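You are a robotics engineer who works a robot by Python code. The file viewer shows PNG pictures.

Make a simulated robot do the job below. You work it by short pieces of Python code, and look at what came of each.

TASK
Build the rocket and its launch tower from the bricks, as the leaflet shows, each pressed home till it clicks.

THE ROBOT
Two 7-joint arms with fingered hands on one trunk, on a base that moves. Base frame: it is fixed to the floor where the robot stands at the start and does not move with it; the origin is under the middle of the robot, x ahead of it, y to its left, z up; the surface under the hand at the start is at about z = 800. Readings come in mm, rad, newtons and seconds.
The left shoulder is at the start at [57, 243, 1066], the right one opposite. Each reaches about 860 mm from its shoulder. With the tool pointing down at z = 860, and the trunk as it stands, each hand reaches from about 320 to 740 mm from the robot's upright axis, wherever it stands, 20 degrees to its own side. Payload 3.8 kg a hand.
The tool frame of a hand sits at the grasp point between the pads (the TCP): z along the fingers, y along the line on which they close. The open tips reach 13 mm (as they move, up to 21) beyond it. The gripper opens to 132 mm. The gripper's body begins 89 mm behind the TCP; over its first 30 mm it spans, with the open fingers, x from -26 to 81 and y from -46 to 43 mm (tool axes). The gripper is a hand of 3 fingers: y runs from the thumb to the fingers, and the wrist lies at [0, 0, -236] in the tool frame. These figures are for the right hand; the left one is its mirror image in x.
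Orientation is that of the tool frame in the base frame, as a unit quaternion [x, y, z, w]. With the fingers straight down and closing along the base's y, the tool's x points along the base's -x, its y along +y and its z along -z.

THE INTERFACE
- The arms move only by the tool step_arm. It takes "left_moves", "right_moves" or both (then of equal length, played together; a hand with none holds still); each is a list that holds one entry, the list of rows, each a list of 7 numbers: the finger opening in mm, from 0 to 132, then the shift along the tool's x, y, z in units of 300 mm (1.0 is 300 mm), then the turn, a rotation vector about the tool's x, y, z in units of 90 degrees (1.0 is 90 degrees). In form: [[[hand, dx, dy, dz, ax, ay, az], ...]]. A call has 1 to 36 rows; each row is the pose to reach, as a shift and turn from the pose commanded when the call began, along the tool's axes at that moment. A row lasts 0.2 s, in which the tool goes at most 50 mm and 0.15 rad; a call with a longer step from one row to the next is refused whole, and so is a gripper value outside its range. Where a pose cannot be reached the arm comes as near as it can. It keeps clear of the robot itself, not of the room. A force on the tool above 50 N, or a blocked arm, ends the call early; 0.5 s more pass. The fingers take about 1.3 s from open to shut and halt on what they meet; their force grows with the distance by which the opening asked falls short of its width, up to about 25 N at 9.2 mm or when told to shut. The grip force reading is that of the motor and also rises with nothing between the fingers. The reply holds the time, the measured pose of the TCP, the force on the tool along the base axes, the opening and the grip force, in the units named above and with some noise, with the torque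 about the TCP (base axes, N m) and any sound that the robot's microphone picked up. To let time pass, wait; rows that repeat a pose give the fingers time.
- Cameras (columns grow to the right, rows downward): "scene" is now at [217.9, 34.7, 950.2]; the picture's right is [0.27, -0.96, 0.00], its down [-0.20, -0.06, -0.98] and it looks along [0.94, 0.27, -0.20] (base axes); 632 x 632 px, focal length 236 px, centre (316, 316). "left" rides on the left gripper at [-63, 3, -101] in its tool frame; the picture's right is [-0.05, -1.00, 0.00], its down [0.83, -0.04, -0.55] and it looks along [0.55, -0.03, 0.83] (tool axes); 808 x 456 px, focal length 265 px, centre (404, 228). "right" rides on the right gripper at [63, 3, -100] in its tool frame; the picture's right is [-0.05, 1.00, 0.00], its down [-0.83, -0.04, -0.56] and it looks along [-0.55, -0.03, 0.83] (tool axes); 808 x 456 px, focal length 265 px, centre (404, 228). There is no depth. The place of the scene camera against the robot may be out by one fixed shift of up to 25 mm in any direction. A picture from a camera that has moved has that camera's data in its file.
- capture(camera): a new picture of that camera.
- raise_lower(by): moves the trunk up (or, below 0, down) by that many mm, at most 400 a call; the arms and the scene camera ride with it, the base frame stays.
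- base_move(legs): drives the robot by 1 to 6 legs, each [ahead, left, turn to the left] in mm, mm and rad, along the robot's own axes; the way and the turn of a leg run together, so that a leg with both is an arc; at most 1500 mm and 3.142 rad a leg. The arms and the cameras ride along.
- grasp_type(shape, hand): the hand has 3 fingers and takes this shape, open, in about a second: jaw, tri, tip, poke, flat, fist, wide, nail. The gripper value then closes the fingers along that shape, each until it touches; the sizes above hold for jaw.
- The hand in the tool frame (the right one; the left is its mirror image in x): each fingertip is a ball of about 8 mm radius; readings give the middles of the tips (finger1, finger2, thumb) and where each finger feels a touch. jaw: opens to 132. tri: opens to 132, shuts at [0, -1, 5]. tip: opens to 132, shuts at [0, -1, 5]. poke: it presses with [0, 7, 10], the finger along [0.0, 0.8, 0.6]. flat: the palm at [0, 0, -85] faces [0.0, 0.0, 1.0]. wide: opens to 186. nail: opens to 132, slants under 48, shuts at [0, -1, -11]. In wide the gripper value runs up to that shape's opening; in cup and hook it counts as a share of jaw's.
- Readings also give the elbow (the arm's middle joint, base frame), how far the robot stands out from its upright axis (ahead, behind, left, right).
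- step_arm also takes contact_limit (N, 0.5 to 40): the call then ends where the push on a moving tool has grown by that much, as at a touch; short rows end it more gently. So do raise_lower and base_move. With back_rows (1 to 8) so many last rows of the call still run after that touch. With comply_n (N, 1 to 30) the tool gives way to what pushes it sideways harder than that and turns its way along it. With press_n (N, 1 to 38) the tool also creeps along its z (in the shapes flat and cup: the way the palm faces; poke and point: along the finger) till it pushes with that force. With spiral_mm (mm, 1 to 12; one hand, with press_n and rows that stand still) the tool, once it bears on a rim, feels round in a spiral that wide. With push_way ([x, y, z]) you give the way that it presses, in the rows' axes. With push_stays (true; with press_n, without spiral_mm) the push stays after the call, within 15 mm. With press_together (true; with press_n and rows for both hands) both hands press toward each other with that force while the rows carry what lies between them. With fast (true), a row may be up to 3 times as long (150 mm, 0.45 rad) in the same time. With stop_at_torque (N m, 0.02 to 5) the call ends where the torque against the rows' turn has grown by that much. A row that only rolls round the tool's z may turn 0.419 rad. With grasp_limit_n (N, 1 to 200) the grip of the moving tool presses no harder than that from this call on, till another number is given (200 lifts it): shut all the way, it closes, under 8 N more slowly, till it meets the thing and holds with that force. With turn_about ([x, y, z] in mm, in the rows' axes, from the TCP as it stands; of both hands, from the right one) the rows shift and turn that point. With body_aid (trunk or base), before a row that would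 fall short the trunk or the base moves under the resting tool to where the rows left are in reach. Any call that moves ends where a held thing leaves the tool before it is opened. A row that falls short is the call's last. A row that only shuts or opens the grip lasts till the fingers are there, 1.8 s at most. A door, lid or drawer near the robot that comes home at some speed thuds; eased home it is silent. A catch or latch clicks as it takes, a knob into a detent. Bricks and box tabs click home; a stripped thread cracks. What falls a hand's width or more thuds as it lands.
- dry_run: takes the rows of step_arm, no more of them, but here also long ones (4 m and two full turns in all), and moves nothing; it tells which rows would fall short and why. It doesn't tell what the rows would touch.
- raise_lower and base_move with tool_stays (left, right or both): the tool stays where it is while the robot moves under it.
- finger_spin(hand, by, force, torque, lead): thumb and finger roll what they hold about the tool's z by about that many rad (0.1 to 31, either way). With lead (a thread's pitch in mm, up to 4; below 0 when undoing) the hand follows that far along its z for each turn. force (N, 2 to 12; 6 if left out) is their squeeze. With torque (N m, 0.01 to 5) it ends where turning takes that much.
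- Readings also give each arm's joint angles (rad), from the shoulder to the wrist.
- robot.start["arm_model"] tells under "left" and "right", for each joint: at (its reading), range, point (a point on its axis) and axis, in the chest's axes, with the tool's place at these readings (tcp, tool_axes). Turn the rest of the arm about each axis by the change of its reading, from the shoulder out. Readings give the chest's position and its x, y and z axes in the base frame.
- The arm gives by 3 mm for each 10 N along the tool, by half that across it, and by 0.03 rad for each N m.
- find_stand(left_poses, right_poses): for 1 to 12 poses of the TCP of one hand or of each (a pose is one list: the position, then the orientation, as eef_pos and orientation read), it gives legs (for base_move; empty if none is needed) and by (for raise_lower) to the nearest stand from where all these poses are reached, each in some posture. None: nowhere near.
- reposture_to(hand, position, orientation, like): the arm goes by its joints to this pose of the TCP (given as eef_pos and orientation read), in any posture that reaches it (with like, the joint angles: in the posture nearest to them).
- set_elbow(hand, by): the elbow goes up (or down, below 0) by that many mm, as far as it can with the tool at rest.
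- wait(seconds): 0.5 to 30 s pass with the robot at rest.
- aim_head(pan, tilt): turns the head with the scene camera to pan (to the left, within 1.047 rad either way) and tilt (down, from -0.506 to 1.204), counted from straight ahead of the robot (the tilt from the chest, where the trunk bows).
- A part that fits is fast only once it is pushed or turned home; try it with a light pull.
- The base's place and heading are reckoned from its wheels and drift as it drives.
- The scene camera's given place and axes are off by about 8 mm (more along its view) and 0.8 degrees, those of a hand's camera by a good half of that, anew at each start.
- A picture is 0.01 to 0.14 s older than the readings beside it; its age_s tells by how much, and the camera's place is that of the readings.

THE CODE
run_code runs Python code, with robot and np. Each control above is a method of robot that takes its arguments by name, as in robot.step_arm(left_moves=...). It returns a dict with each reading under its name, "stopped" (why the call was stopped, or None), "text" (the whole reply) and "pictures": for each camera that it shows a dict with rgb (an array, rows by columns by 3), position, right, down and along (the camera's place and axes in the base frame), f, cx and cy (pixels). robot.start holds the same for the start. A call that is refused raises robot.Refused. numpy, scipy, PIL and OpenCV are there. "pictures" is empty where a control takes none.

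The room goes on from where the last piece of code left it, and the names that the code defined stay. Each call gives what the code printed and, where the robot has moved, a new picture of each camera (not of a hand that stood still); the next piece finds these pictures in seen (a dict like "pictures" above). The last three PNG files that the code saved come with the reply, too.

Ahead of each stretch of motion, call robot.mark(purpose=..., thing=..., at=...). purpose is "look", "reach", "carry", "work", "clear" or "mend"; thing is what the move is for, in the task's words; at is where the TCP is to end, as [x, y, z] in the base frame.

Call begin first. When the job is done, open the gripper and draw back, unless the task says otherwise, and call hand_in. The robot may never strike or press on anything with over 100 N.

Request:
begin()

```text
The code runs in /workdir/runs/start0.
clock: 0.0
left_eef_pos: [471.9, 374.1, 1038.2]
left_orientation: [0.0, 1.0, 0.0, 0.001]
left_ft_force: [0.0, 0.2, 0.1]
left_moment: [-0.01, 0.0, 0.0]
left_finger_gap: 132.0
left_grasp_force: 0.1
left_shape: jaw
left_fingertips: [[-11.5, 73.3, 5.0], [11.4, 74.4, 5.2], [0.4, -74.8, 4.3]]
left_joint angles: [-0.106, 2.286, 0.744, 1.56, -0.972, 1.602, -1.145]
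left_elbow: [191.3, 474.2, 1247.0]
right_eef_pos: [439.2, -11.2, 1011.5]
right_orientation: [0.0, 1.0, 0.0, -0.001]
right_ft_force: [0.7, 0.7, -0.5]
right_moment: [0.0, -0.01, 0.01]
right_finger_gap: 131.9
right_grasp_force: 0.1
right_shape: jaw
right_fingertips: [[12.5, 73.7, 5.1], [-12.4, 73.4, 5.3], [0.3, -75.6, 3.7]]
right_joint angles: [2.028, 0.665, -0.852, 1.73, 1.723, -2.011, -0.012]
right_elbow: [406.8, -278.7, 1117.1]
trunk travel left (down, up): [-375.0, 107.0]
robot x, y, heading: [3.2, -3.0, -0.004]
stands out: [559.0, 280.0, 552.0, 344.0]
chest position: [40.3, 0.6, 1073.9]
chest axes: [[0.8929, 0.0, -0.4503], [0.0, 1.0, 0.0], [0.4503, 0.0, 0.8929]]
head pan, tilt: [0.274, 0.204]
at 0 s; pictures: scene, right, left
```

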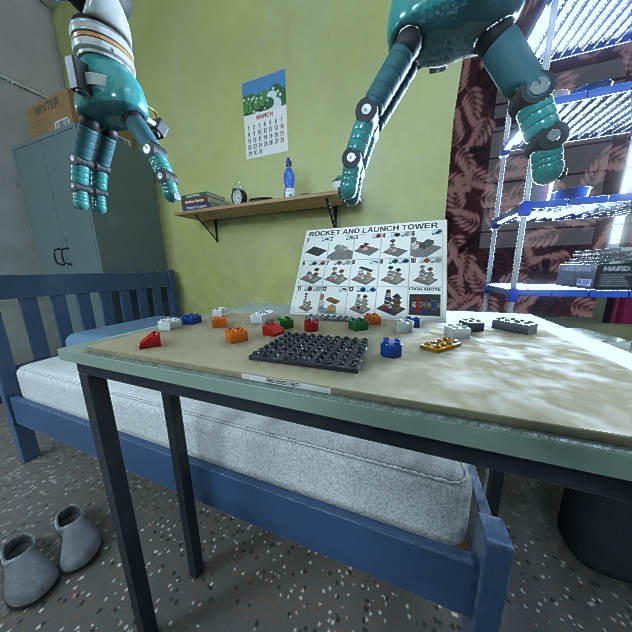

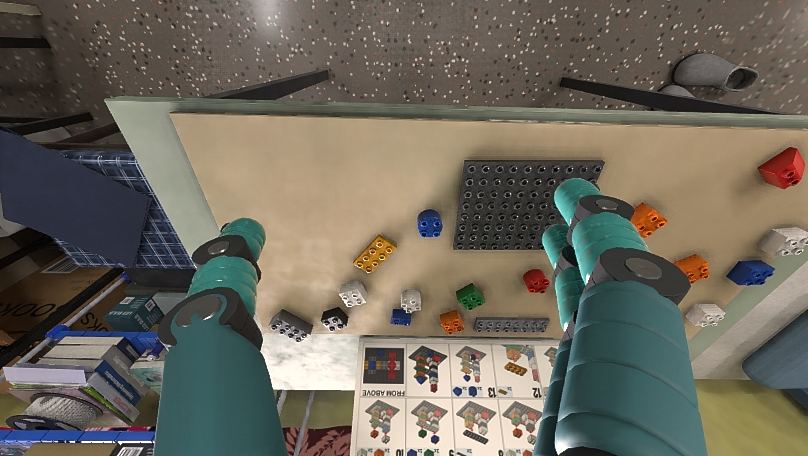

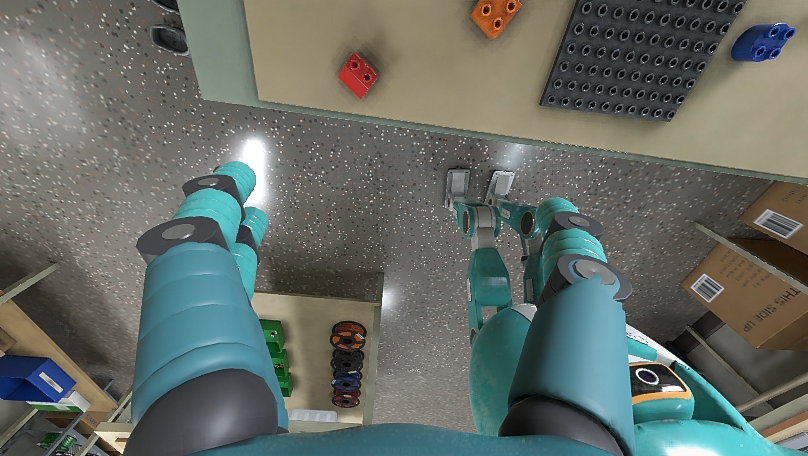

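```python
from PIL import Image
import numpy as np, os
print(robot.start.keys())
P=robot.start['pictures']
for k,v in P.items():
    print(k,{a:(b if a!='rgb' else b.shape) for a,b in v.items()})
def crop(pic,box,s,name,rot=0):
    im=Image.fromarray(pic['rgb']).crop(box)
    im=im.resize((int(im.width*s),int(im.height*s)),Image.LANCZOS)
    if rot: im=im.rotate(rot,expand=True)
    im.save(name)
crop(P['scene'],(280,210,460,330),7,'a.png')
crop(P['scene'],(120,290,560,400),3.5,'b.png')
crop(P['right'],(250,130,808,456),2.7,'c.png',180)
print(robot.start['arm_model'])
print(robot.start['text'])
```

```text
dict_keys(['stopped', 'text', 'clock', 'left_eef_pos', 'left_orientation', 'left_ft_force', 'left_moment', 'left_finger_gap', 'left_grasp_force', 'left_shape', 'left_fingertips', 'left_joint angles', 'left_elbow', 'right_eef_pos', 'right_orientation', 'right_ft_force', 'right_moment', 'right_finger_gap', 'right_grasp_force', 'right_shape', 'right_fingertips', 'right_joint angles', 'right_elbow', 'trunk travel left (down, up)', 'robot x, y, heading', 'stands out', 'chest position', 'chest axes', 'head pan, tilt', 'pictures', 'arm_model'])
scene {'position': array([217.9,  34.7, 950.2]), 'right': array([ 0.2713, -0.9625,  0.    ]), 'down': array([-0.1953, -0.0551, -0.9792]), 'along': array([ 0.9425,  0.2657, -0.2029]), 'f': 236.5, 'cx': 316.0, 'cy': 316.0, 'age_s': 0.035, 'rgb': (632, 632, 3)}
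right {'position': array([ 376.9,   -7.7, 1111.5]), 'right': array([5.080e-02, 9.987e-01, 4.000e-04]), 'down': array([ 0.8308, -0.0425,  0.555 ]), 'along': array([ 0.5543, -0.0278, -0.8319]), 'f': 265.4, 'cx': 404.0, 'cy': 228.0, 'age_s': 0.046, 'rgb': (456, 808, 3)}
left {'position': array([ 534. ,  377.7, 1141.6]), 'right': array([ 5.380e-02, -9.986e-01,  5.000e-04]), 'down': array([-0.8309, -0.0445,  0.5546]), 'along': array([-0.5539, -0.0302, -0.8321]), 'f': 265.4, 'cx': 404.0, 'cy': 228.0, 'age_s': 0.024, 'rgb': (456, 808, 3)}
{'left': {'at': [-0.10681, 2.28638, 0.74403, 1.56102, -0.97145, 1.60291, -1.14406], 'range': [[-1.15192, 2.96706], [-0.40143, 2.56563], [-2.56563, 2.56563], [0.03491, 2.51327], [-2.86234, 2.86234], [-2.00713, 2.00713], [-3.00197, 3.00197]], 'point': [[20.0, 173.9, 0.0], [17.8, 242.9, 0.1], [22.0, 315.9, 63.4], [55.3, 474.0, 223.7], [132.3, 457.2, 284.8], [293.8, 373.6, 373.6], [318.6, 373.6, 324.5]], 'axis': [[0.0, -0.9553, -0.2955], [0.9943, 0.0315, -0.1018], [-0.043, -0.7554, -0.6539], [0.6016, 0.5029, -0.6206], [-0.798, 0.4127, -0.4392], [0.3684, 0.9108, 0.1864], [-0.451, -0.0002, 0.8925]], 'slides': [False, False, False, False, False, False, False], 'tcp': [400.4, 373.7, 162.7], 'tool_axes': [[-0.8925, -0.0011, -0.451], [-0.001, 1.0, -0.0003], [0.451, 0.0002, -0.8925]]}, 'right': {'at': [2.0272, 0.66427, -0.85224, 1.72962, 1.72229, -2.0101, -0.01239], 'range': [[-1.15192, 2.96706], [-0.40143, 2.56563], [-2.56563, 2.56563], [0.03491, 2.51327], [-2.86234, 2.86234], [-2.00713, 2.00713], [-3.00197, 3.00197]], 'point': [[20.0, -173.9, 0.0], [38.3, -234.2, 28.1], [119.4, -255.4, 76.3], [307.3, -278.6, 202.8], [314.2, -194.7, 256.2], [277.5, -11.6, 334.0], [302.3, -11.6, 284.9]], 'axis': [[0.0, -0.9553, 0.2955], [0.4408, -0.2653, -0.8575], [0.8387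, -0.2186, 0.4988], [-0.5423, -0.4185, 0.7285], [-0.1815, 0.905, 0.3848], [0.8928, -0.0124, 0.4503], [0.4504, 0.0001, -0.8929]], 'slides': [False, False, False, False, False, False, False], 'tcp': [383.9, -11.6, 123.0], 'tool_axes': [[-0.8928, 0.0, -0.4504], [0.0, 1.0, 0.0001], [0.4504, 0.0001, -0.8929]]}}
clock: 0.0
left_eef_pos: [471.9, 374.1, 1038.2]
left_orientation: [0.0, 1.0, 0.0, 0.001]
left_ft_force: [0.0, 0.2, 0.1]
left_moment: [-0.01, 0.0, 0.0]
left_finger_gap: 132.0
left_grasp_force: 0.1
left_shape: jaw
left_fingertips: [[-11.5, 73.3, 5.0], [11.4, 74.4, 5.2], [0.4, -74.8, 4.3]]
left_joint angles: [-0.106, 2.286, 0.744, 1.56, -0.972, 1.602, -1.145]
left_elbow: [191.3, 474.2, 1247.0]
right_eef_pos: [439.2, -11.2, 1011.5]
right_orientation: [0.0, 1.0, 0.0, -0.001]
right_ft_force: [0.7, 0.7, -0.5]
right_moment: [0.0, -0.01, 0.01]
right_finger_gap: 131.9
right_grasp_force: 0.1
right_shape: jaw
right_fingertips: [[12.5, 73.7, 5.1], [-12.4, 73.4, 5.3], [0.3, -75.6, 3.7]]
right_joint angles: [2.028, 0.665, -0.852, 1.73, 1.723, -2.011, -0.012]
right_elbow: [406.8, -278.7, 1117.1]
trunk travel left (down, up): [-375.0, 107.0]
robot x, y, heading: [3.2, -3.0, -0.004]
stands out: [559.0, 280.0, 552.0, 344.0]
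chest position: [40.3, 0.6, 1073.9]
chest axes: [[0.8929, 0.0, -0.4503], [0.0, 1.0, 0.0], [0.4503, 0.0, 0.8929]]
head pan, tilt: [0.274, 0.204]
at 0 s; pictures: a.png, b.png, c.png
```

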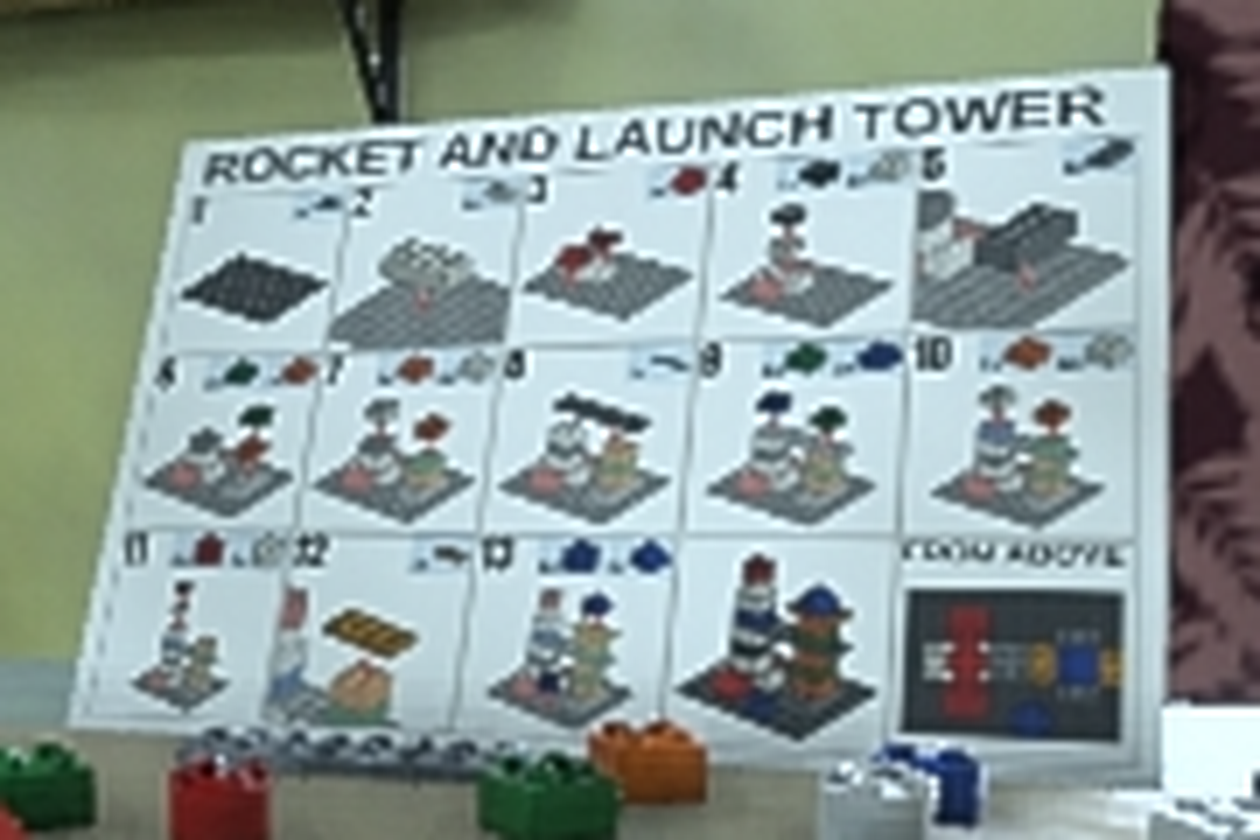

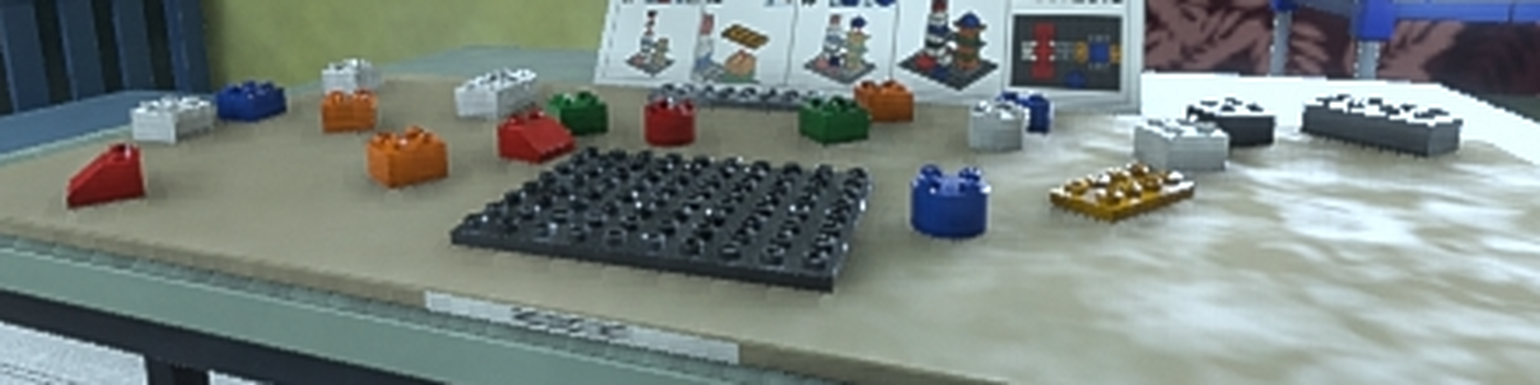

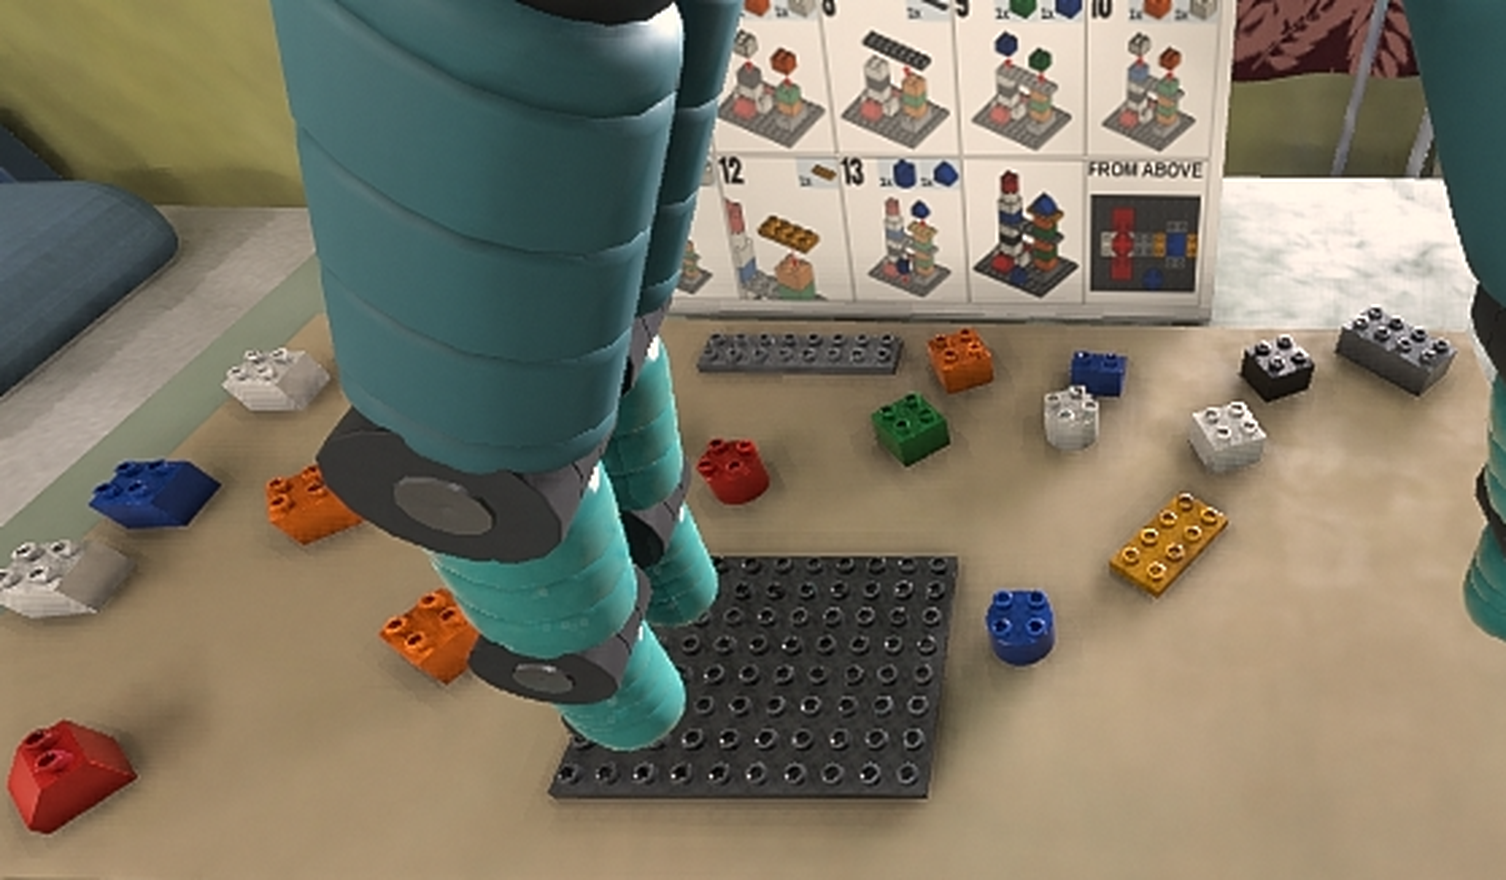

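```python
from scipy.spatial.transform import Rotation as R
import cv2
def ray(p,u,v):
    d=p['along']+p['right']*(u-p['cx'])/p['f']+p['down']*(v-p['cy'])/p['f']
    return d/np.linalg.norm(d)
def onz(p,u,v,z):
    d=ray(p,u,v); t=(z-p['position'][2])/d[2]; return p['position']+t*d
def proj(p,X):
    X=np.atleast_2d(np.array(X,float))-p['position']
    zz=X@p['along']
    return np.stack([p['cx']+p['f']*(X@p['right'])/zz,p['cy']+p['f']*(X@p['down'])/zz],-1)
def tri(*obs):
    A=np.zeros((3,3));b=np.zeros(3)
    for p,u,v in obs:
        d=ray(p,u,v);M=np.eye(3)-np.outer(d,d);A+=M;b+=M@p['position']
    X=np.linalg.solve(A,b)
    return X,[np.round(proj(p,X)[0]-[u,v],1) for p,u,v in obs]
np.set_printoptions(precision=1,suppress=True,linewidth=150)
P0=P
S,Rr,L=P['scene'],P['right'],P['left']
for n,uv in dict(pl_nearL=(604,161),pl_nearR=(464,160),pl_farR=(454,249),leafR=(360,337),blueround=(429,222),yellow=(375,254),grey=(291,323),longplate=(511,325),redslope=(783,167),white=(785,240)).items():
    print(n,onz(Rr,*uv,805))
print(tri((S,359,372),(Rr,464,160),(L,670,122)))
print(tri((S,249,360),(Rr,604,161),(L,540,105)))
print(tri((S,445,322),(Rr,360,337)))
print(onz(S,290,314,800),onz(S,445,322,800))
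print(onz(S,241,375,800),onz(S,331,390,800))
fr=[robot.capture(camera='scene') for i in range(12)]
print(fr[0].keys(), fr[0]['text'][:300])
```

```text
pl_nearL [497.7 224.3 805. ]
pl_nearR [488.  58. 805.]
pl_farR [621.8  53.4 805. ]
leafR [ 827.  -114.7  805. ]
blueround [573.   16.7 805. ]
yellow [625.3 -63.3 805. ]
grey [ 778.6 -234.3  805. ]
longplate [805.  167.4 805. ]
redslope [516.2 442.4 805. ]
white [629.6 526.  805. ]
(array([483.8,  58.6, 820.5]), [array([-2. ,  5.6]), array([3.4, 1.1]), array([ 9.2, -0.5])])
(array([494.4, 216.9, 817.1]), [array([-3.6,  2.7]), array([1.1, 1.2]), array([ 5.6, -2.1])])
(array([ 790.8, -104.5,  829.9]), [array([0.8, 0.1]), array([0.9, 0.1])])
[923.5 321.8 800. ] [ 933.8 -137.2  800. ]
[489.2 221.8 800. ] [482.9  90.  800. ]
dict_keys(['stopped', 'text', 'taken', 'pictures']) taken
at 0 s; pictures: none, as the robot has not moved
```

```python
def avg(cam,n=8):
    fr=[robot.capture(camera=cam)['pictures'][cam] for i in range(n)]
    p=dict(fr[-1]); p['rgb']=np.clip(np.mean([f['rgb'].astype(float) for f in fr],0),0,255).astype(np.uint8)
    return p
S=avg('scene');Rr=avg('right');L=avg('left')
crop(S,(230,362,345,400),10,'a.png')
crop(Rr,(350,330,570,456),7,'b.png',180)
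crop(S,(285,215,455,325),8,'c.png')
print(S['position'],Rr['position'])
```

```text
[217.9  34.7 950.2] [ 376.9   -7.7 1111.5]
at 0 s; pictures: a.png, b.png, c.png
```

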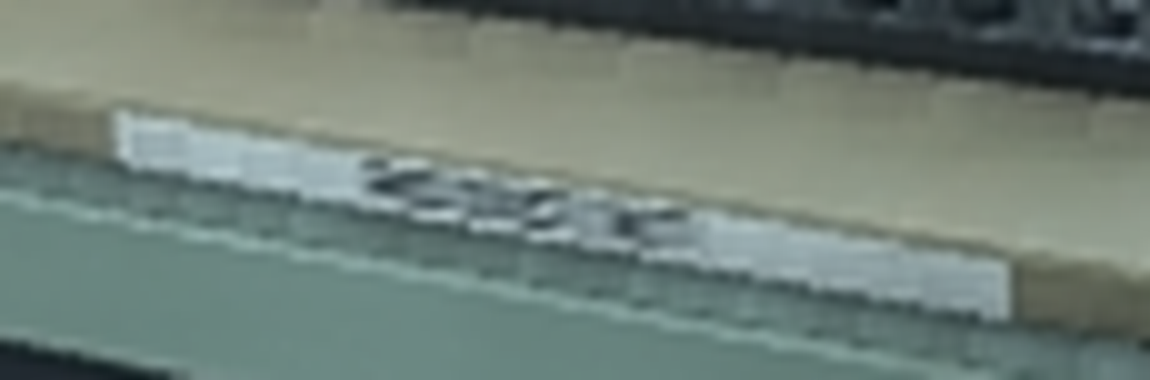

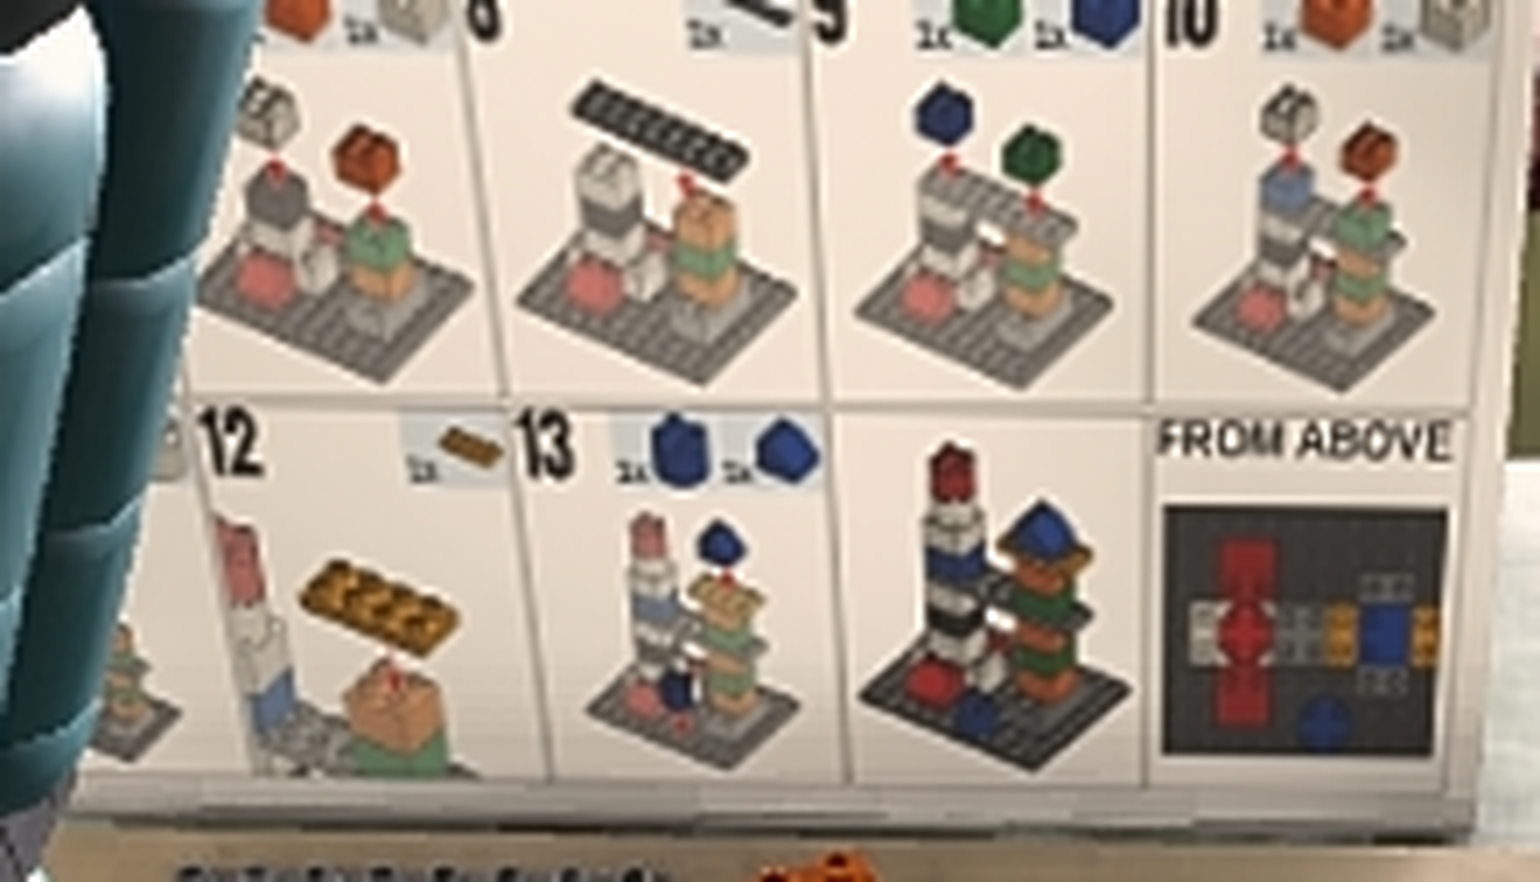

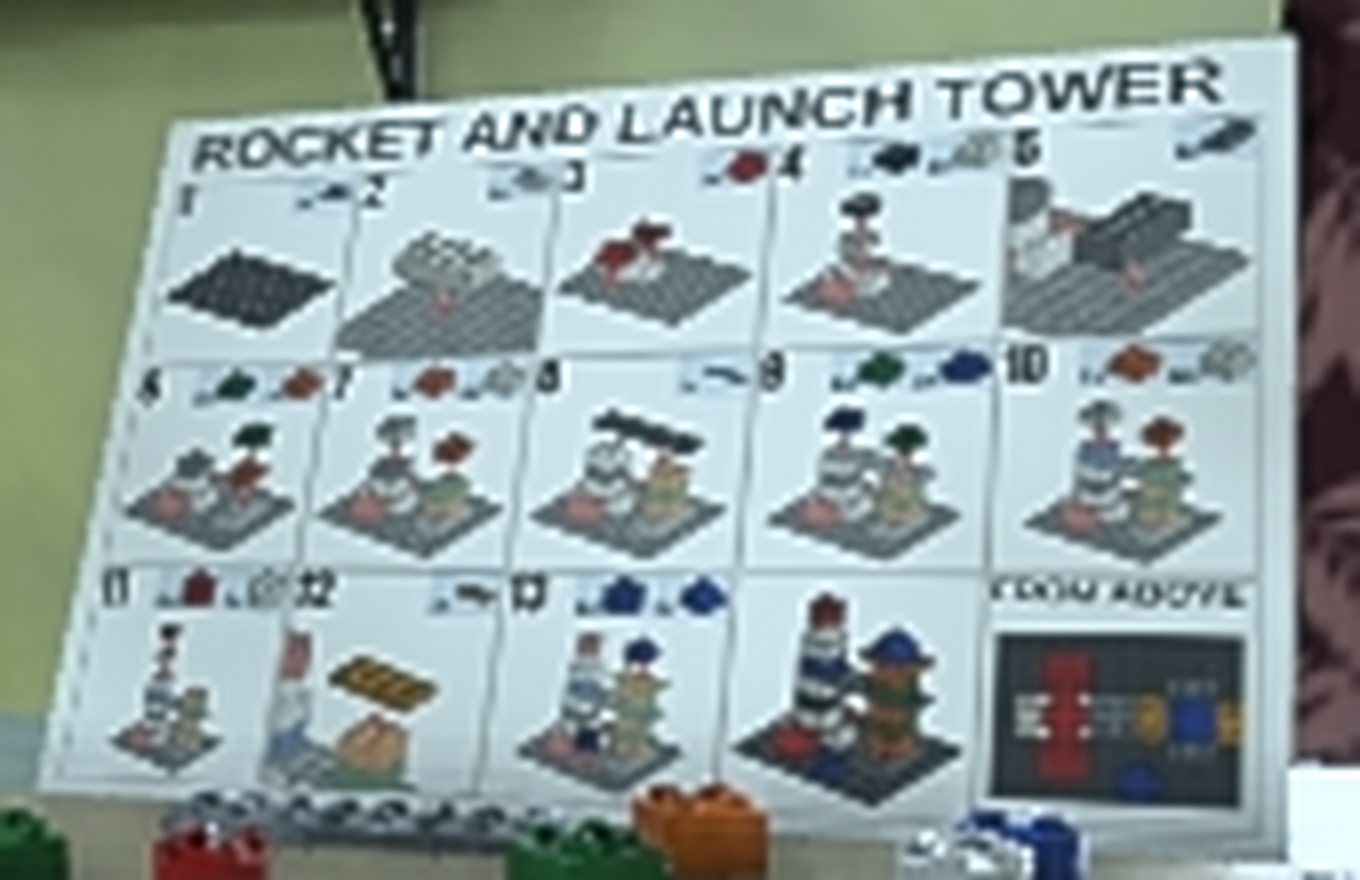

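```python
import time
Z=815
br={}
for n,uv in dict(blueround=(429,219),yellow=(375,254),grey=(291,321),longplate=(511,325),redslope=(785,165),whiteA=(790,240),blue=(753,271),whiteB=(708,314),orA=(694,268),orB=(649,218),redround=(537,279),green=(471,295),orC=(452,320),whiteround=(411,298),blueslope=(401,316),whiteC=(353,292),black=(334,318)).items():
    br[n]=onz(Rr,*uv,Z+15);print(n,br[n])
for n,uv in dict(white24=(261,315),redslope2=(272,328),green2=(285,321),green=(358,323),orB=(236,333)).items():
    print(n,onz(S,*uv,Z+12))
q=[0,1,0,0]
for n,p in br.items():
    h='left' if p[1]>150 else 'right'
    r=robot.find_stand(**{h+'_poses':[[p[0],p[1],835]+q]})
    print(n,h,{k:v for k,v in r.items() if k in('legs','by')})
print(r)
```

```text
blueround [552.6  14.7 830. ]
yellow [605.  -58.8 830. ]
grey [ 740.6 -214.3  830. ]
longplate [770.1 153.1 830. ]
redslope [502.6 406.2 830. ]
whiteA [609.4 489.1 830. ]
blue [663.8 477.7 830. ]
whiteB [757.8 468.5 830. ]
orA [653.6 390.2 830. ]
orB [565.1 288.1 830. ]
redround [664.  172.6 830. ]
green [693.1  79.2 830. ]
orC [751.7  53.1 830. ]
whiteround [695.1 -12.9 830. ]
blueslope [737.2 -30.8 830. ]
whiteC [ 677.2 -100.4  830. ]
black [ 736.6 -141.3  830. ]
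white24 [763.5 338.3 827. ]
redslope2 [648.2 250.3 827. ]
green2 [715.3 250.  827. ]
green [741.2  84.2 827. ]
orB [595.1 299.5 827. ]
blueround right {'legs': [[0.0, 75.0, 0.0]], 'by': 0.0}
yellow right {'legs': [[75.0, 0.0, 0.0]], 'by': 0.0}
grey right {'legs': [[150.0, 0.0, 0.0]], 'by': 0.0}
longplate left {'legs': [[225.0, 0.0, 0.0]], 'by': 0.0}
redslope left {'legs': [], 'by': 0.0}
whiteA left {'legs': [[150.0, 0.0, 0.0]], 'by': 0.0}
blue left {'legs': [[150.0, 75.0, 0.0]], 'by': 0.0}
whiteB left {'legs': [[225.0, 75.0, 0.0]], 'by': 0.0}
orA left {'legs': [[150.0, 0.0, 0.0]], 'by': 0.0}
orB left {'legs': [[75.0, 0.0, 0.0]], 'by': 0.0}
redround left {'legs': [[150.0, 0.0, 0.0]], 'by': 0.0}
green right {'legs': [[150.0, 150.0, 0.0]], 'by': 0.0}
orC right {'legs': [[225.0, 75.0, 0.0]], 'by': 0.0}
whiteround right {'legs': [[150.0, 75.0, 0.0]], 'by': 0.0}
blueslope right {'legs': [[225.0, 0.0, 0.0]], 'by': 0.0}
whiteC right {'legs': [[150.0, 0.0, 0.0]], 'by': 0.0}
black right {'legs': [[150.0, 75.0, 0.0]], 'by': 0.0}
{'stopped': None, 'text': 'legs: [[150.0, 75.0, 0.0]]\nby: 0.0', 'legs': [[150.0, 75.0, 0.0]], 'by': 0.0, 'pictures': {}}
at 0 s; pictures: scene
```

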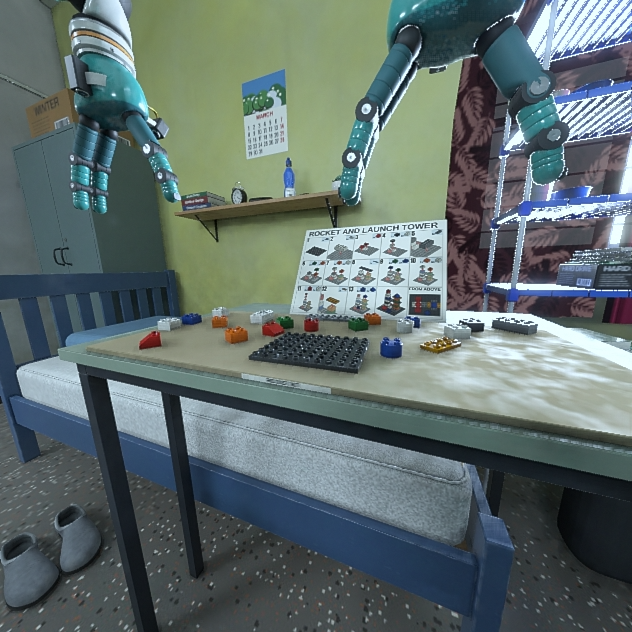

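```python
from scipy.optimize import least_squares
AM=robot.start['arm_model']
def fk(h,q,full=False):
    m=AM[h];Rm=np.eye(3);t=np.zeros(3);pts=[];axs=[]
    for i in range(7):
        a=np.array(m['axis'][i]);a=a/np.linalg.norm(a);p=np.array(m['point'][i])
        pts.append(Rm@p+t);axs.append(Rm@a)
        Ri=R.from_rotvec(a*(q[i]-m['at'][i])).as_matrix()
        t=Rm@(p-Ri@p)+t;Rm=Rm@Ri
    pos=Rm@np.array(m['tcp'])+t;Rt=Rm@np.array(m['tool_axes']).T
    return (pos,Rt,np.array(pts),np.array(axs)) if full else (pos,Rt)
CP=np.array(robot.start['chest position']);CA=np.array(robot.start['chest axes']).T
for h in('left','right'):
    p,Rt,pts,ax=fk(h,robot.start[h+'_joint angles'],True)
    print(h,CP+CA@p,robot.start[h+'_eef_pos']);print((CA@pts.T).T+CP)
def Rdown(yaw):  # yaw=0: tool x=-X, y=+Y
    return R.from_euler('z',yaw,degrees=True).as_matrix()@np.diag([-1.,1,-1])
def ik(h,pos,Rt,q0,cp=None,ca=None,w=0.02,iters=60):
    cp=CP if cp is None else cp; ca=CA if ca is None else ca
    pt=ca.T@(np.array(pos)-cp);Rg=ca.T@Rt
    lo,hi=np.array(AM[h]['range']).T;q=np.clip(np.array(q0,float),lo+.03,hi-.03)
    for it in range(iters):
        p,Rm,pts,ax=fk(h,q,True)
        e=np.r_[(pt-p)/300,R.from_matrix(Rg@Rm.T).as_rotvec()]
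        if np.linalg.norm(e)<1e-4: break
        J=np.r_[np.cross(ax,p-pts).T/300,ax.T]
        free=np.ones(7,bool)
        for k in range(3):
            Jf=J*free
            dq=Jf.T@np.linalg.solve(Jf@Jf.T+w**2*np.eye(6),e)
            bad=((q<=lo+.031)&(dq<0))|((q>=hi-.031)&(dq>0))
            if not bad.any():break
            free&=~bad
        dq*=min(1,0.3/ (np.abs(dq).max()+1e-9))
        q=np.clip(q+dq,lo+.03,hi-.03)
    return q,np.linalg.norm(e)
np.set_printoptions(precision=2)
for h in('left','right'):
  for sx,sy in((175,130),):
    for name,p in dict(rocket=(555,170,850),rockethi=(555,170,1030),tower=(553,95,850),lp=(770,153,835),far=(760,470,835) if h=='left' else (745,-215,835)).items():
        s=''
        for yaw in range(-180,180,45):
            q,e=ik(h,np.array(p)-[sx,sy,0],Rdown(yaw),robot.start[h+'_joint angles'])
            s+=' %4d:%s'%(yaw,('ok(%.1f,%.1f)'%(q[5],q[6]) if e<2e-3 else '--%.2f'%e))
        print(h,name,s)
```

```text
left [ 471.6  374.5 1039.3] [471.9, 374.1, 1038.2]
[[  58.2  174.5 1064.9]
 [  56.3  243.5 1066. ]
 [  88.5  316.5 1120.6]
 [ 190.3  474.7 1248.7]
 [ 286.5  458.  1268.8]
 [ 470.8  374.5 1275.6]
 [ 471.   374.5 1220.6]]
right [ 438.4  -11.3 1011.3] [439.2, -11.2, 1011.5]
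[[  58.2 -173.3 1064.9]
 [  87.2 -233.6 1081.8]
 [ 181.3 -254.8 1088.4]
 [ 406.  -278.2 1116.9]
 [ 436.1 -194.3 1161.6]
 [ 438.3  -11.2 1247.6]
 [ 438.4  -11.2 1192.6]]
left rocket  -180:--0.36 -135:--0.44  -90:--0.48  -45:--0.49    0:--0.55   45:--0.54   90:--0.51  135:--0.51
left rockethi  -180:--0.25 -135:--0.43  -90:--0.44  -45:--0.41    0:--0.43   45:--0.45   90:--0.28  135:--0.40
left tower  -180:--0.53 -135:--0.88  -90:--0.85  -45:--0.55    0:--0.84   45:--0.87   90:--0.56  135:--0.85
left lp  -180:--0.98 -135:--1.08  -90:--1.04  -45:--1.05    0:--1.07   45:--1.04   90:--0.96  135:--0.97
left far  -180:--0.03 -135:--0.29  -90:--0.03  -45:--0.03    0:--0.03   45:--0.03   90:--0.03  135:--0.03
right rocket  -180:--0.20 -135:ok(-1.7,2.5)  -90:ok(-1.8,1.8)  -45:ok(-1.8,1.0)    0:ok(-1.8,0.2)   45:ok(-1.8,-0.6)   90:ok(-1.8,-1.4)  135:ok(-1.8,-2.2)
right rockethi  -180:ok(-1.3,3.0) -135:ok(-1.8,2.5)  -90:ok(-1.9,1.7)  -45:ok(-1.9,1.0)    0:ok(-2.0,0.2)   45:ok(-2.0,-0.6)   90:ok(-2.0,-1.4)  135:ok(-2.0,-2.2)
right tower  -180:--0.18 -135:ok(-1.7,2.5)  -90:ok(-1.8,1.7)  -45:ok(-1.8,0.9)    0:ok(-1.8,0.1)   45:ok(-1.8,-0.6)   90:ok(-1.8,-1.4)  135:ok(-1.9,-2.2)
right lp  -180:ok(-1.7,2.6) -135:ok(-1.7,1.8)  -90:ok(-1.7,1.0)  -45:ok(-1.7,0.2)    0:ok(-1.7,-0.6)   45:ok(-1.7,-1.4)   90:ok(-1.7,-2.1)  135:ok(-1.7,-2.9)
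right far  -180:ok(-1.6,2.1) -135:ok(-1.7,1.3)  -90:ok(-1.7,0.6)  -45:ok(-1.7,-0.2)    0:ok(-1.7,-1.0)   45:ok(-1.7,-1.8)   90:ok(-1.7,-2.6)  135:--0.29
at 0 s; pictures: none, as the robot has not moved
```

```python
rng=np.random.default_rng(0)
def iks(h,pos,Rt,n=30,cp=None,ca=None):
    lo,hi=np.array(AM[h]['range']).T;out=[]
    for k in range(n):
        q,e=ik(h,pos,Rt,rng.uniform(lo,hi),cp,ca,iters=80)
        if e<1e-3: out.append(q)
    return out
def elbow(h,q): return CP+CA@fk(h,q,True)[2][3]
def margin(h,q):
    lo,hi=np.array(AM[h]['range']).T;return np.min(np.minimum(q-lo,hi-q))
for name,p in dict(rocket=(555,170,850),far=(755,470,835),w24=(750,330,835)).items():
    print(name)
    for q in sorted(iks('left',np.array(p)-[175,130,0],Rdown(180),40),key=lambda q:-margin('left',q))[:10]:
        print('  ',q,elbow('left',q).round(),round(margin('left',q),2))
```

```text
rocket
   [ 1.82  0.81 -1.15  2.13  1.55 -1.67  0.15] [ 394.  338. 1058.] 0.34
   [ 2.71  0.72 -2.18  2.12  2.04 -0.77 -0.06] [ 340.  256. 1290.] 0.25
   [ 1.68  0.73 -0.98  2.13  1.48 -1.84  0.14] [ 389.  329. 1010.] 0.17
   [ 2.93  0.51 -2.45  2.12  2.45 -0.52 -0.39] [ 298.  189. 1332.] 0.04
   [ 2.93  0.51 -2.45  2.11 -0.69  0.52  2.75] [ 298.  189. 1332.] 0.04
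far
   [ 2.12  1.31 -1.85  1.45  1.89 -1.25 -1.07] [ 316.  452. 1156.] 0.71
   [ 1.92  1.32 -1.53  1.45 -1.39  1.38  2.1 ] [ 313.  464. 1123.] 0.63
   [ 1.65  1.28 -1.1   1.44 -1.57  1.56  2.12] [ 311.  470. 1075.] 0.45
   [ 2.17 -0.02  1.92  1.45  1.54  1.51  0.6 ] [ 387.  112. 1089.] 0.38
   [ 1.47  1.19 -0.78  1.43 -1.72  1.71  2.11] [ 311.  466. 1034.] 0.3
   [ 1.98 -0.06  1.62  1.45  1.76  1.72  0.62] [ 385.  117. 1033.] 0.29
   [ 1.44  1.17 -0.71  1.43 -1.76  1.75  2.1 ] [ 312.  463. 1024.] 0.26
   [ 1.41  1.14 -0.66  1.43  1.34 -1.78 -1.05] [ 312.  461. 1016.] 0.23
   [ 1.4   1.14 -0.65  1.43  1.34 -1.78 -1.05] [ 312.  461. 1015.] 0.22
   [ 1.4   1.14 -0.64  1.43  1.33 -1.79 -1.05] [ 312.  460. 1014.] 0.22
w24
   [ 2.01  1.09 -1.56  1.53 -1.4   1.37  2.43] [ 361.  402. 1125.] 0.58
   [ 1.82  1.06 -1.26  1.52  1.59 -1.53 -0.7 ] [ 361.  408. 1083.] 0.48
   [ 1.82  1.06 -1.25  1.52 -1.55  1.53  2.44] [ 361.  408. 1082.] 0.47
   [ 1.76  1.04 -1.16  1.52  1.54 -1.59 -0.7 ] [ 361.  408. 1067.] 0.42
   [ 1.71  1.03 -1.08  1.52  1.5  -1.63 -0.7 ] [ 360.  408. 1055.] 0.38
   [ 2.43  0.97 -2.25  1.52  2.16 -1.01 -0.87] [ 360.  350. 1215.] 0.32
   [ 1.63  0.98 -0.93  1.52  1.41 -1.72 -0.71] [ 360.  404. 1031.] 0.29
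   [ 2.42 -0.25  2.23  1.52 -1.74 -1.35 -2.28] [ 336.   32. 1133.] 0.15
   [ 1.51  0.88 -0.7   1.51  1.26 -1.87 -0.75] [359. 391. 993.] 0.14
   [ 2.32 -0.31  2.05  1.52  1.51  1.46  0.84] [ 334.   26. 1102.] 0.1
at 0 s; pictures: none, as the robot has not moved
```

```python
def quat(Rm): return R.from_matrix(Rm).as_quat().tolist()
qs=iks('left',np.array([470,250,1010]),Rdown(180),40)
qs=sorted([q for q in qs if q[5]<0 and q[2]<0],key=lambda q:-margin('left',q))
for q in qs[:5]:print(q,elbow('left',q),margin('left',q))
robot.mark(purpose='reach',thing='white 2x4 brick',at=[470,250,1010])
r=robot.reposture_to(hand='left',position=[470,250,1010],orientation=quat(Rdown(180)),like=qs[0].tolist())
print(r['text'])
```

```text
[ 2.53  1.45 -1.75  1.87  2.03 -1.58 -0.68] [ 261.9   464.32 1231.45] 0.4309466934775228
[ 1.95  1.38 -0.97  1.86  1.87 -1.87 -0.56] [ 295.43  473.01 1150.12] 0.13696441279369442
[ 2.86  1.38 -2.19  1.86  2.15 -1.41 -0.78] [ 244.72  444.31 1277.08] 0.11011679577667133
[ 1.84  1.33 -0.81  1.86  1.83 -1.95 -0.54] [ 304.54  469.97 1129.28] 0.057827347481440805
[ 1.81  1.32 -0.76  1.86  1.81 -1.98 -0.53] [ 307.69  468.41 1122.15] 0.03018835503451367
clock: 5.6
left_eef_pos: [469.5, 249.0, 1009.5]
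left_orientation: [1.0, 0.0, 0.002, 0.001]
left_ft_force: [1.5, 0.0, -0.1]
left_moment: [0.0, -0.06, 0.02]
left_finger_gap: 132.0
left_grasp_force: 0.0
left_shape: jaw
left_fingertips: [[-11.5, 73.3, 5.0], [11.4, 74.4, 5.2], [0.4, -74.8, 4.3]]
left_joint angles: [2.445, 1.457, -1.642, 1.881, 2.005, -1.607, -0.661]
left_elbow: [266.0, 466.0, 1221.2]
right_eef_pos: [439.3, -11.1, 1011.2]
right_orientation: [0.0, 1.0, 0.0, -0.001]
right_ft_force: [-0.2, -0.7, 0.0]
right_moment: [-0.02, -0.01, -0.02]
right_finger_gap: 131.9
right_grasp_force: 0.1
right_shape: jaw
right_fingertips: [[12.5, 73.7, 5.1], [-12.4, 73.4, 5.3], [0.3, -75.6, 3.7]]
right_joint angles: [2.023, 0.661, -0.85, 1.73, 1.719, -2.012, -0.012]
right_elbow: [406.5, -278.7, 1118.0]
trunk travel left (down, up): [-375.0, 107.0]
robot x, y, heading: [3.2, -3.0, -0.004]
stands out: [521.0, 280.0, 542.0, 343.0]
chest position: [40.6, -0.4, 1075.2]
chest axes: [[0.8934, 0.0, -0.4492], [0.0, 1.0, 0.0], [0.4492, 0.0, 0.8934]]
head pan, tilt: [0.274, 0.204]
at 6 s; pictures: scene, left
```

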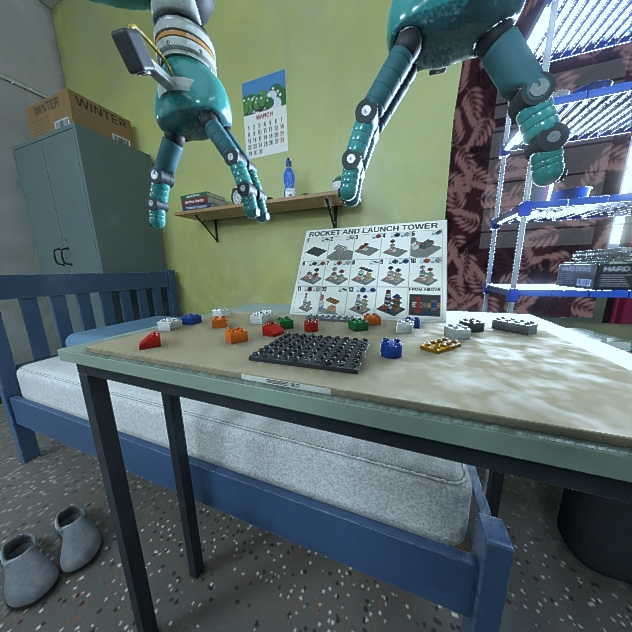

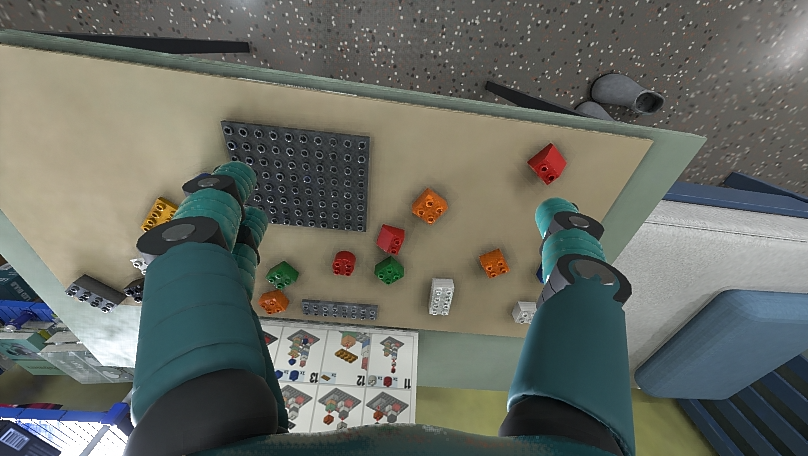

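```python
import pickle
H={}
H['R0']=avg('right');H['L0']=avg('left');H['S0']=avg('scene');H['Lstart']=L
pickle.dump(H,open('H.pkl','wb'))
robot.mark(purpose='reach',thing='the bricks and the baseplate',at=[620,390,1010])
r=robot.base_move(legs=[[150,140,0]])
print(r['text'])
```

```text
clock: 7.5
left_eef_pos: [617.6, 385.8, 1010.6]
left_orientation: [1.0, 0.0, 0.002, 0.002]
left_ft_force: [-0.1, -0.1, -0.4]
left_moment: [-0.03, -0.05, 0.0]
left_finger_gap: 132.0
left_grasp_force: 0.0
left_shape: jaw
left_fingertips: [[-11.5, 73.3, 5.0], [11.4, 74.4, 5.2], [0.4, -74.8, 4.3]]
left_joint angles: [2.447, 1.457, -1.641, 1.88, 2.005, -1.609, -0.661]
left_elbow: [416.0, 604.4, 1221.4]
right_eef_pos: [587.2, 122.4, 1012.1]
right_orientation: [0.002, 1.0, 0.0, 0.001]
right_ft_force: [0.8, 0.1, 0.8]
right_moment: [0.01, -0.02, -0.01]
right_finger_gap: 131.9
right_grasp_force: 0.0
right_shape: jaw
right_fingertips: [[12.5, 73.7, 5.1], [-12.4, 73.4, 5.3], [0.3, -75.6, 3.7]]
right_joint angles: [2.023, 0.661, -0.85, 1.73, 1.719, -2.012, -0.012]
right_elbow: [551.6, -142.3, 1118.3]
trunk travel left (down, up): [-376.0, 106.0]
robot x, y, heading: [147.9, 135.6, -0.004]
stands out: [520.0, 280.0, 542.0, 344.0]
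chest position: [187.3, 137.6, 1074.9]
chest axes: [[0.8939, -0.0034, -0.4482], [0.0042, 1.0, 0.0007], [0.4482, -0.0025, 0.8939]]
head pan, tilt: [0.274, 0.204]
at 8 s; pictures: scene, right, left
```

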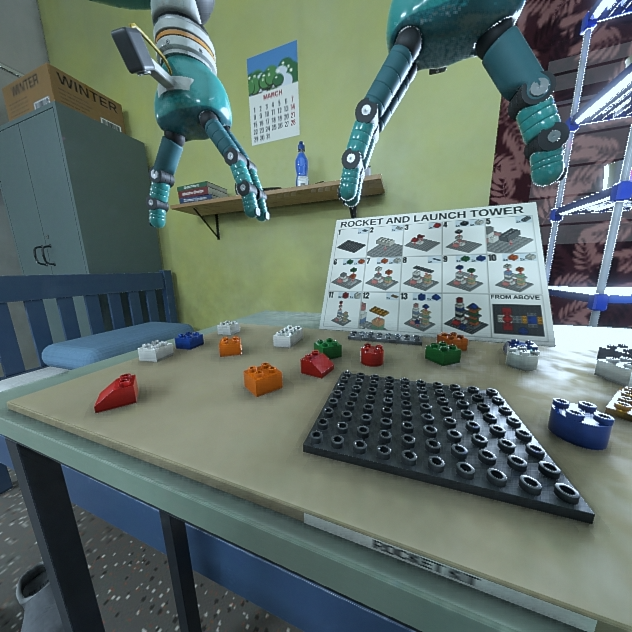

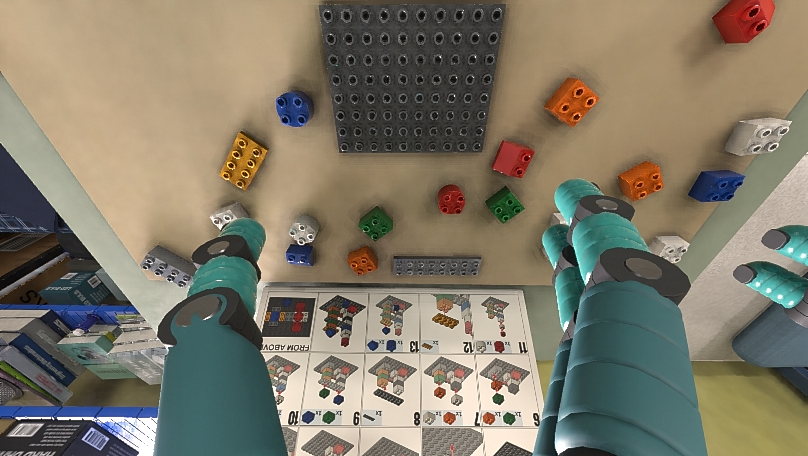

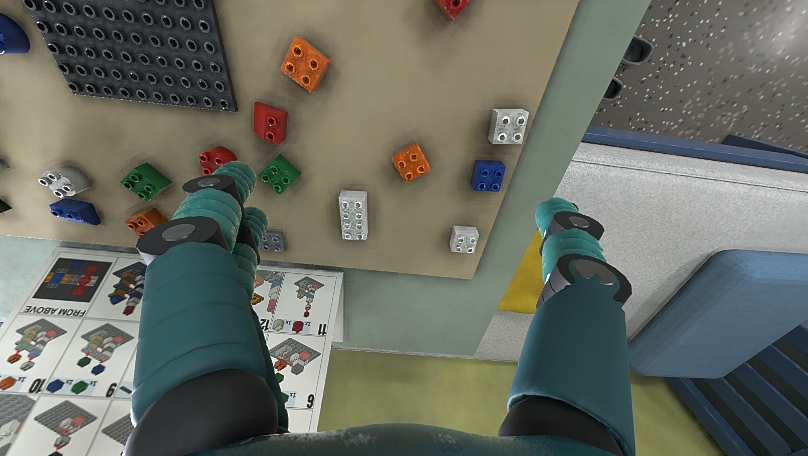

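```python
last=r
H['R1']=avg('right');H['L1']=avg('left');H['S1']=avg('scene')
pickle.dump(H,open('H.pkl','wb'))
def rect(p,c,w,h,name):
    M=cv2.getPerspectiveTransform(np.float32(c),np.float32([[0,0],[w,0],[w,h],[0,h]]))
    im=cv2.warpPerspective(p['rgb'],M,(w,h),flags=cv2.INTER_LANCZOS4);Image.fromarray(im).save(name);return im
rect(H['S1'],[(337,207),(536,201),(554,345),(319,328)],1600,1080,'a.png')
crop(H['R1'],(250,275,550,456),5.5,'b.png',180)
crop(H['L1'],(0,240,350,456),4.6,'c.png',180)
```

```text
at 8 s; pictures: a.png, b.png, c.png
```

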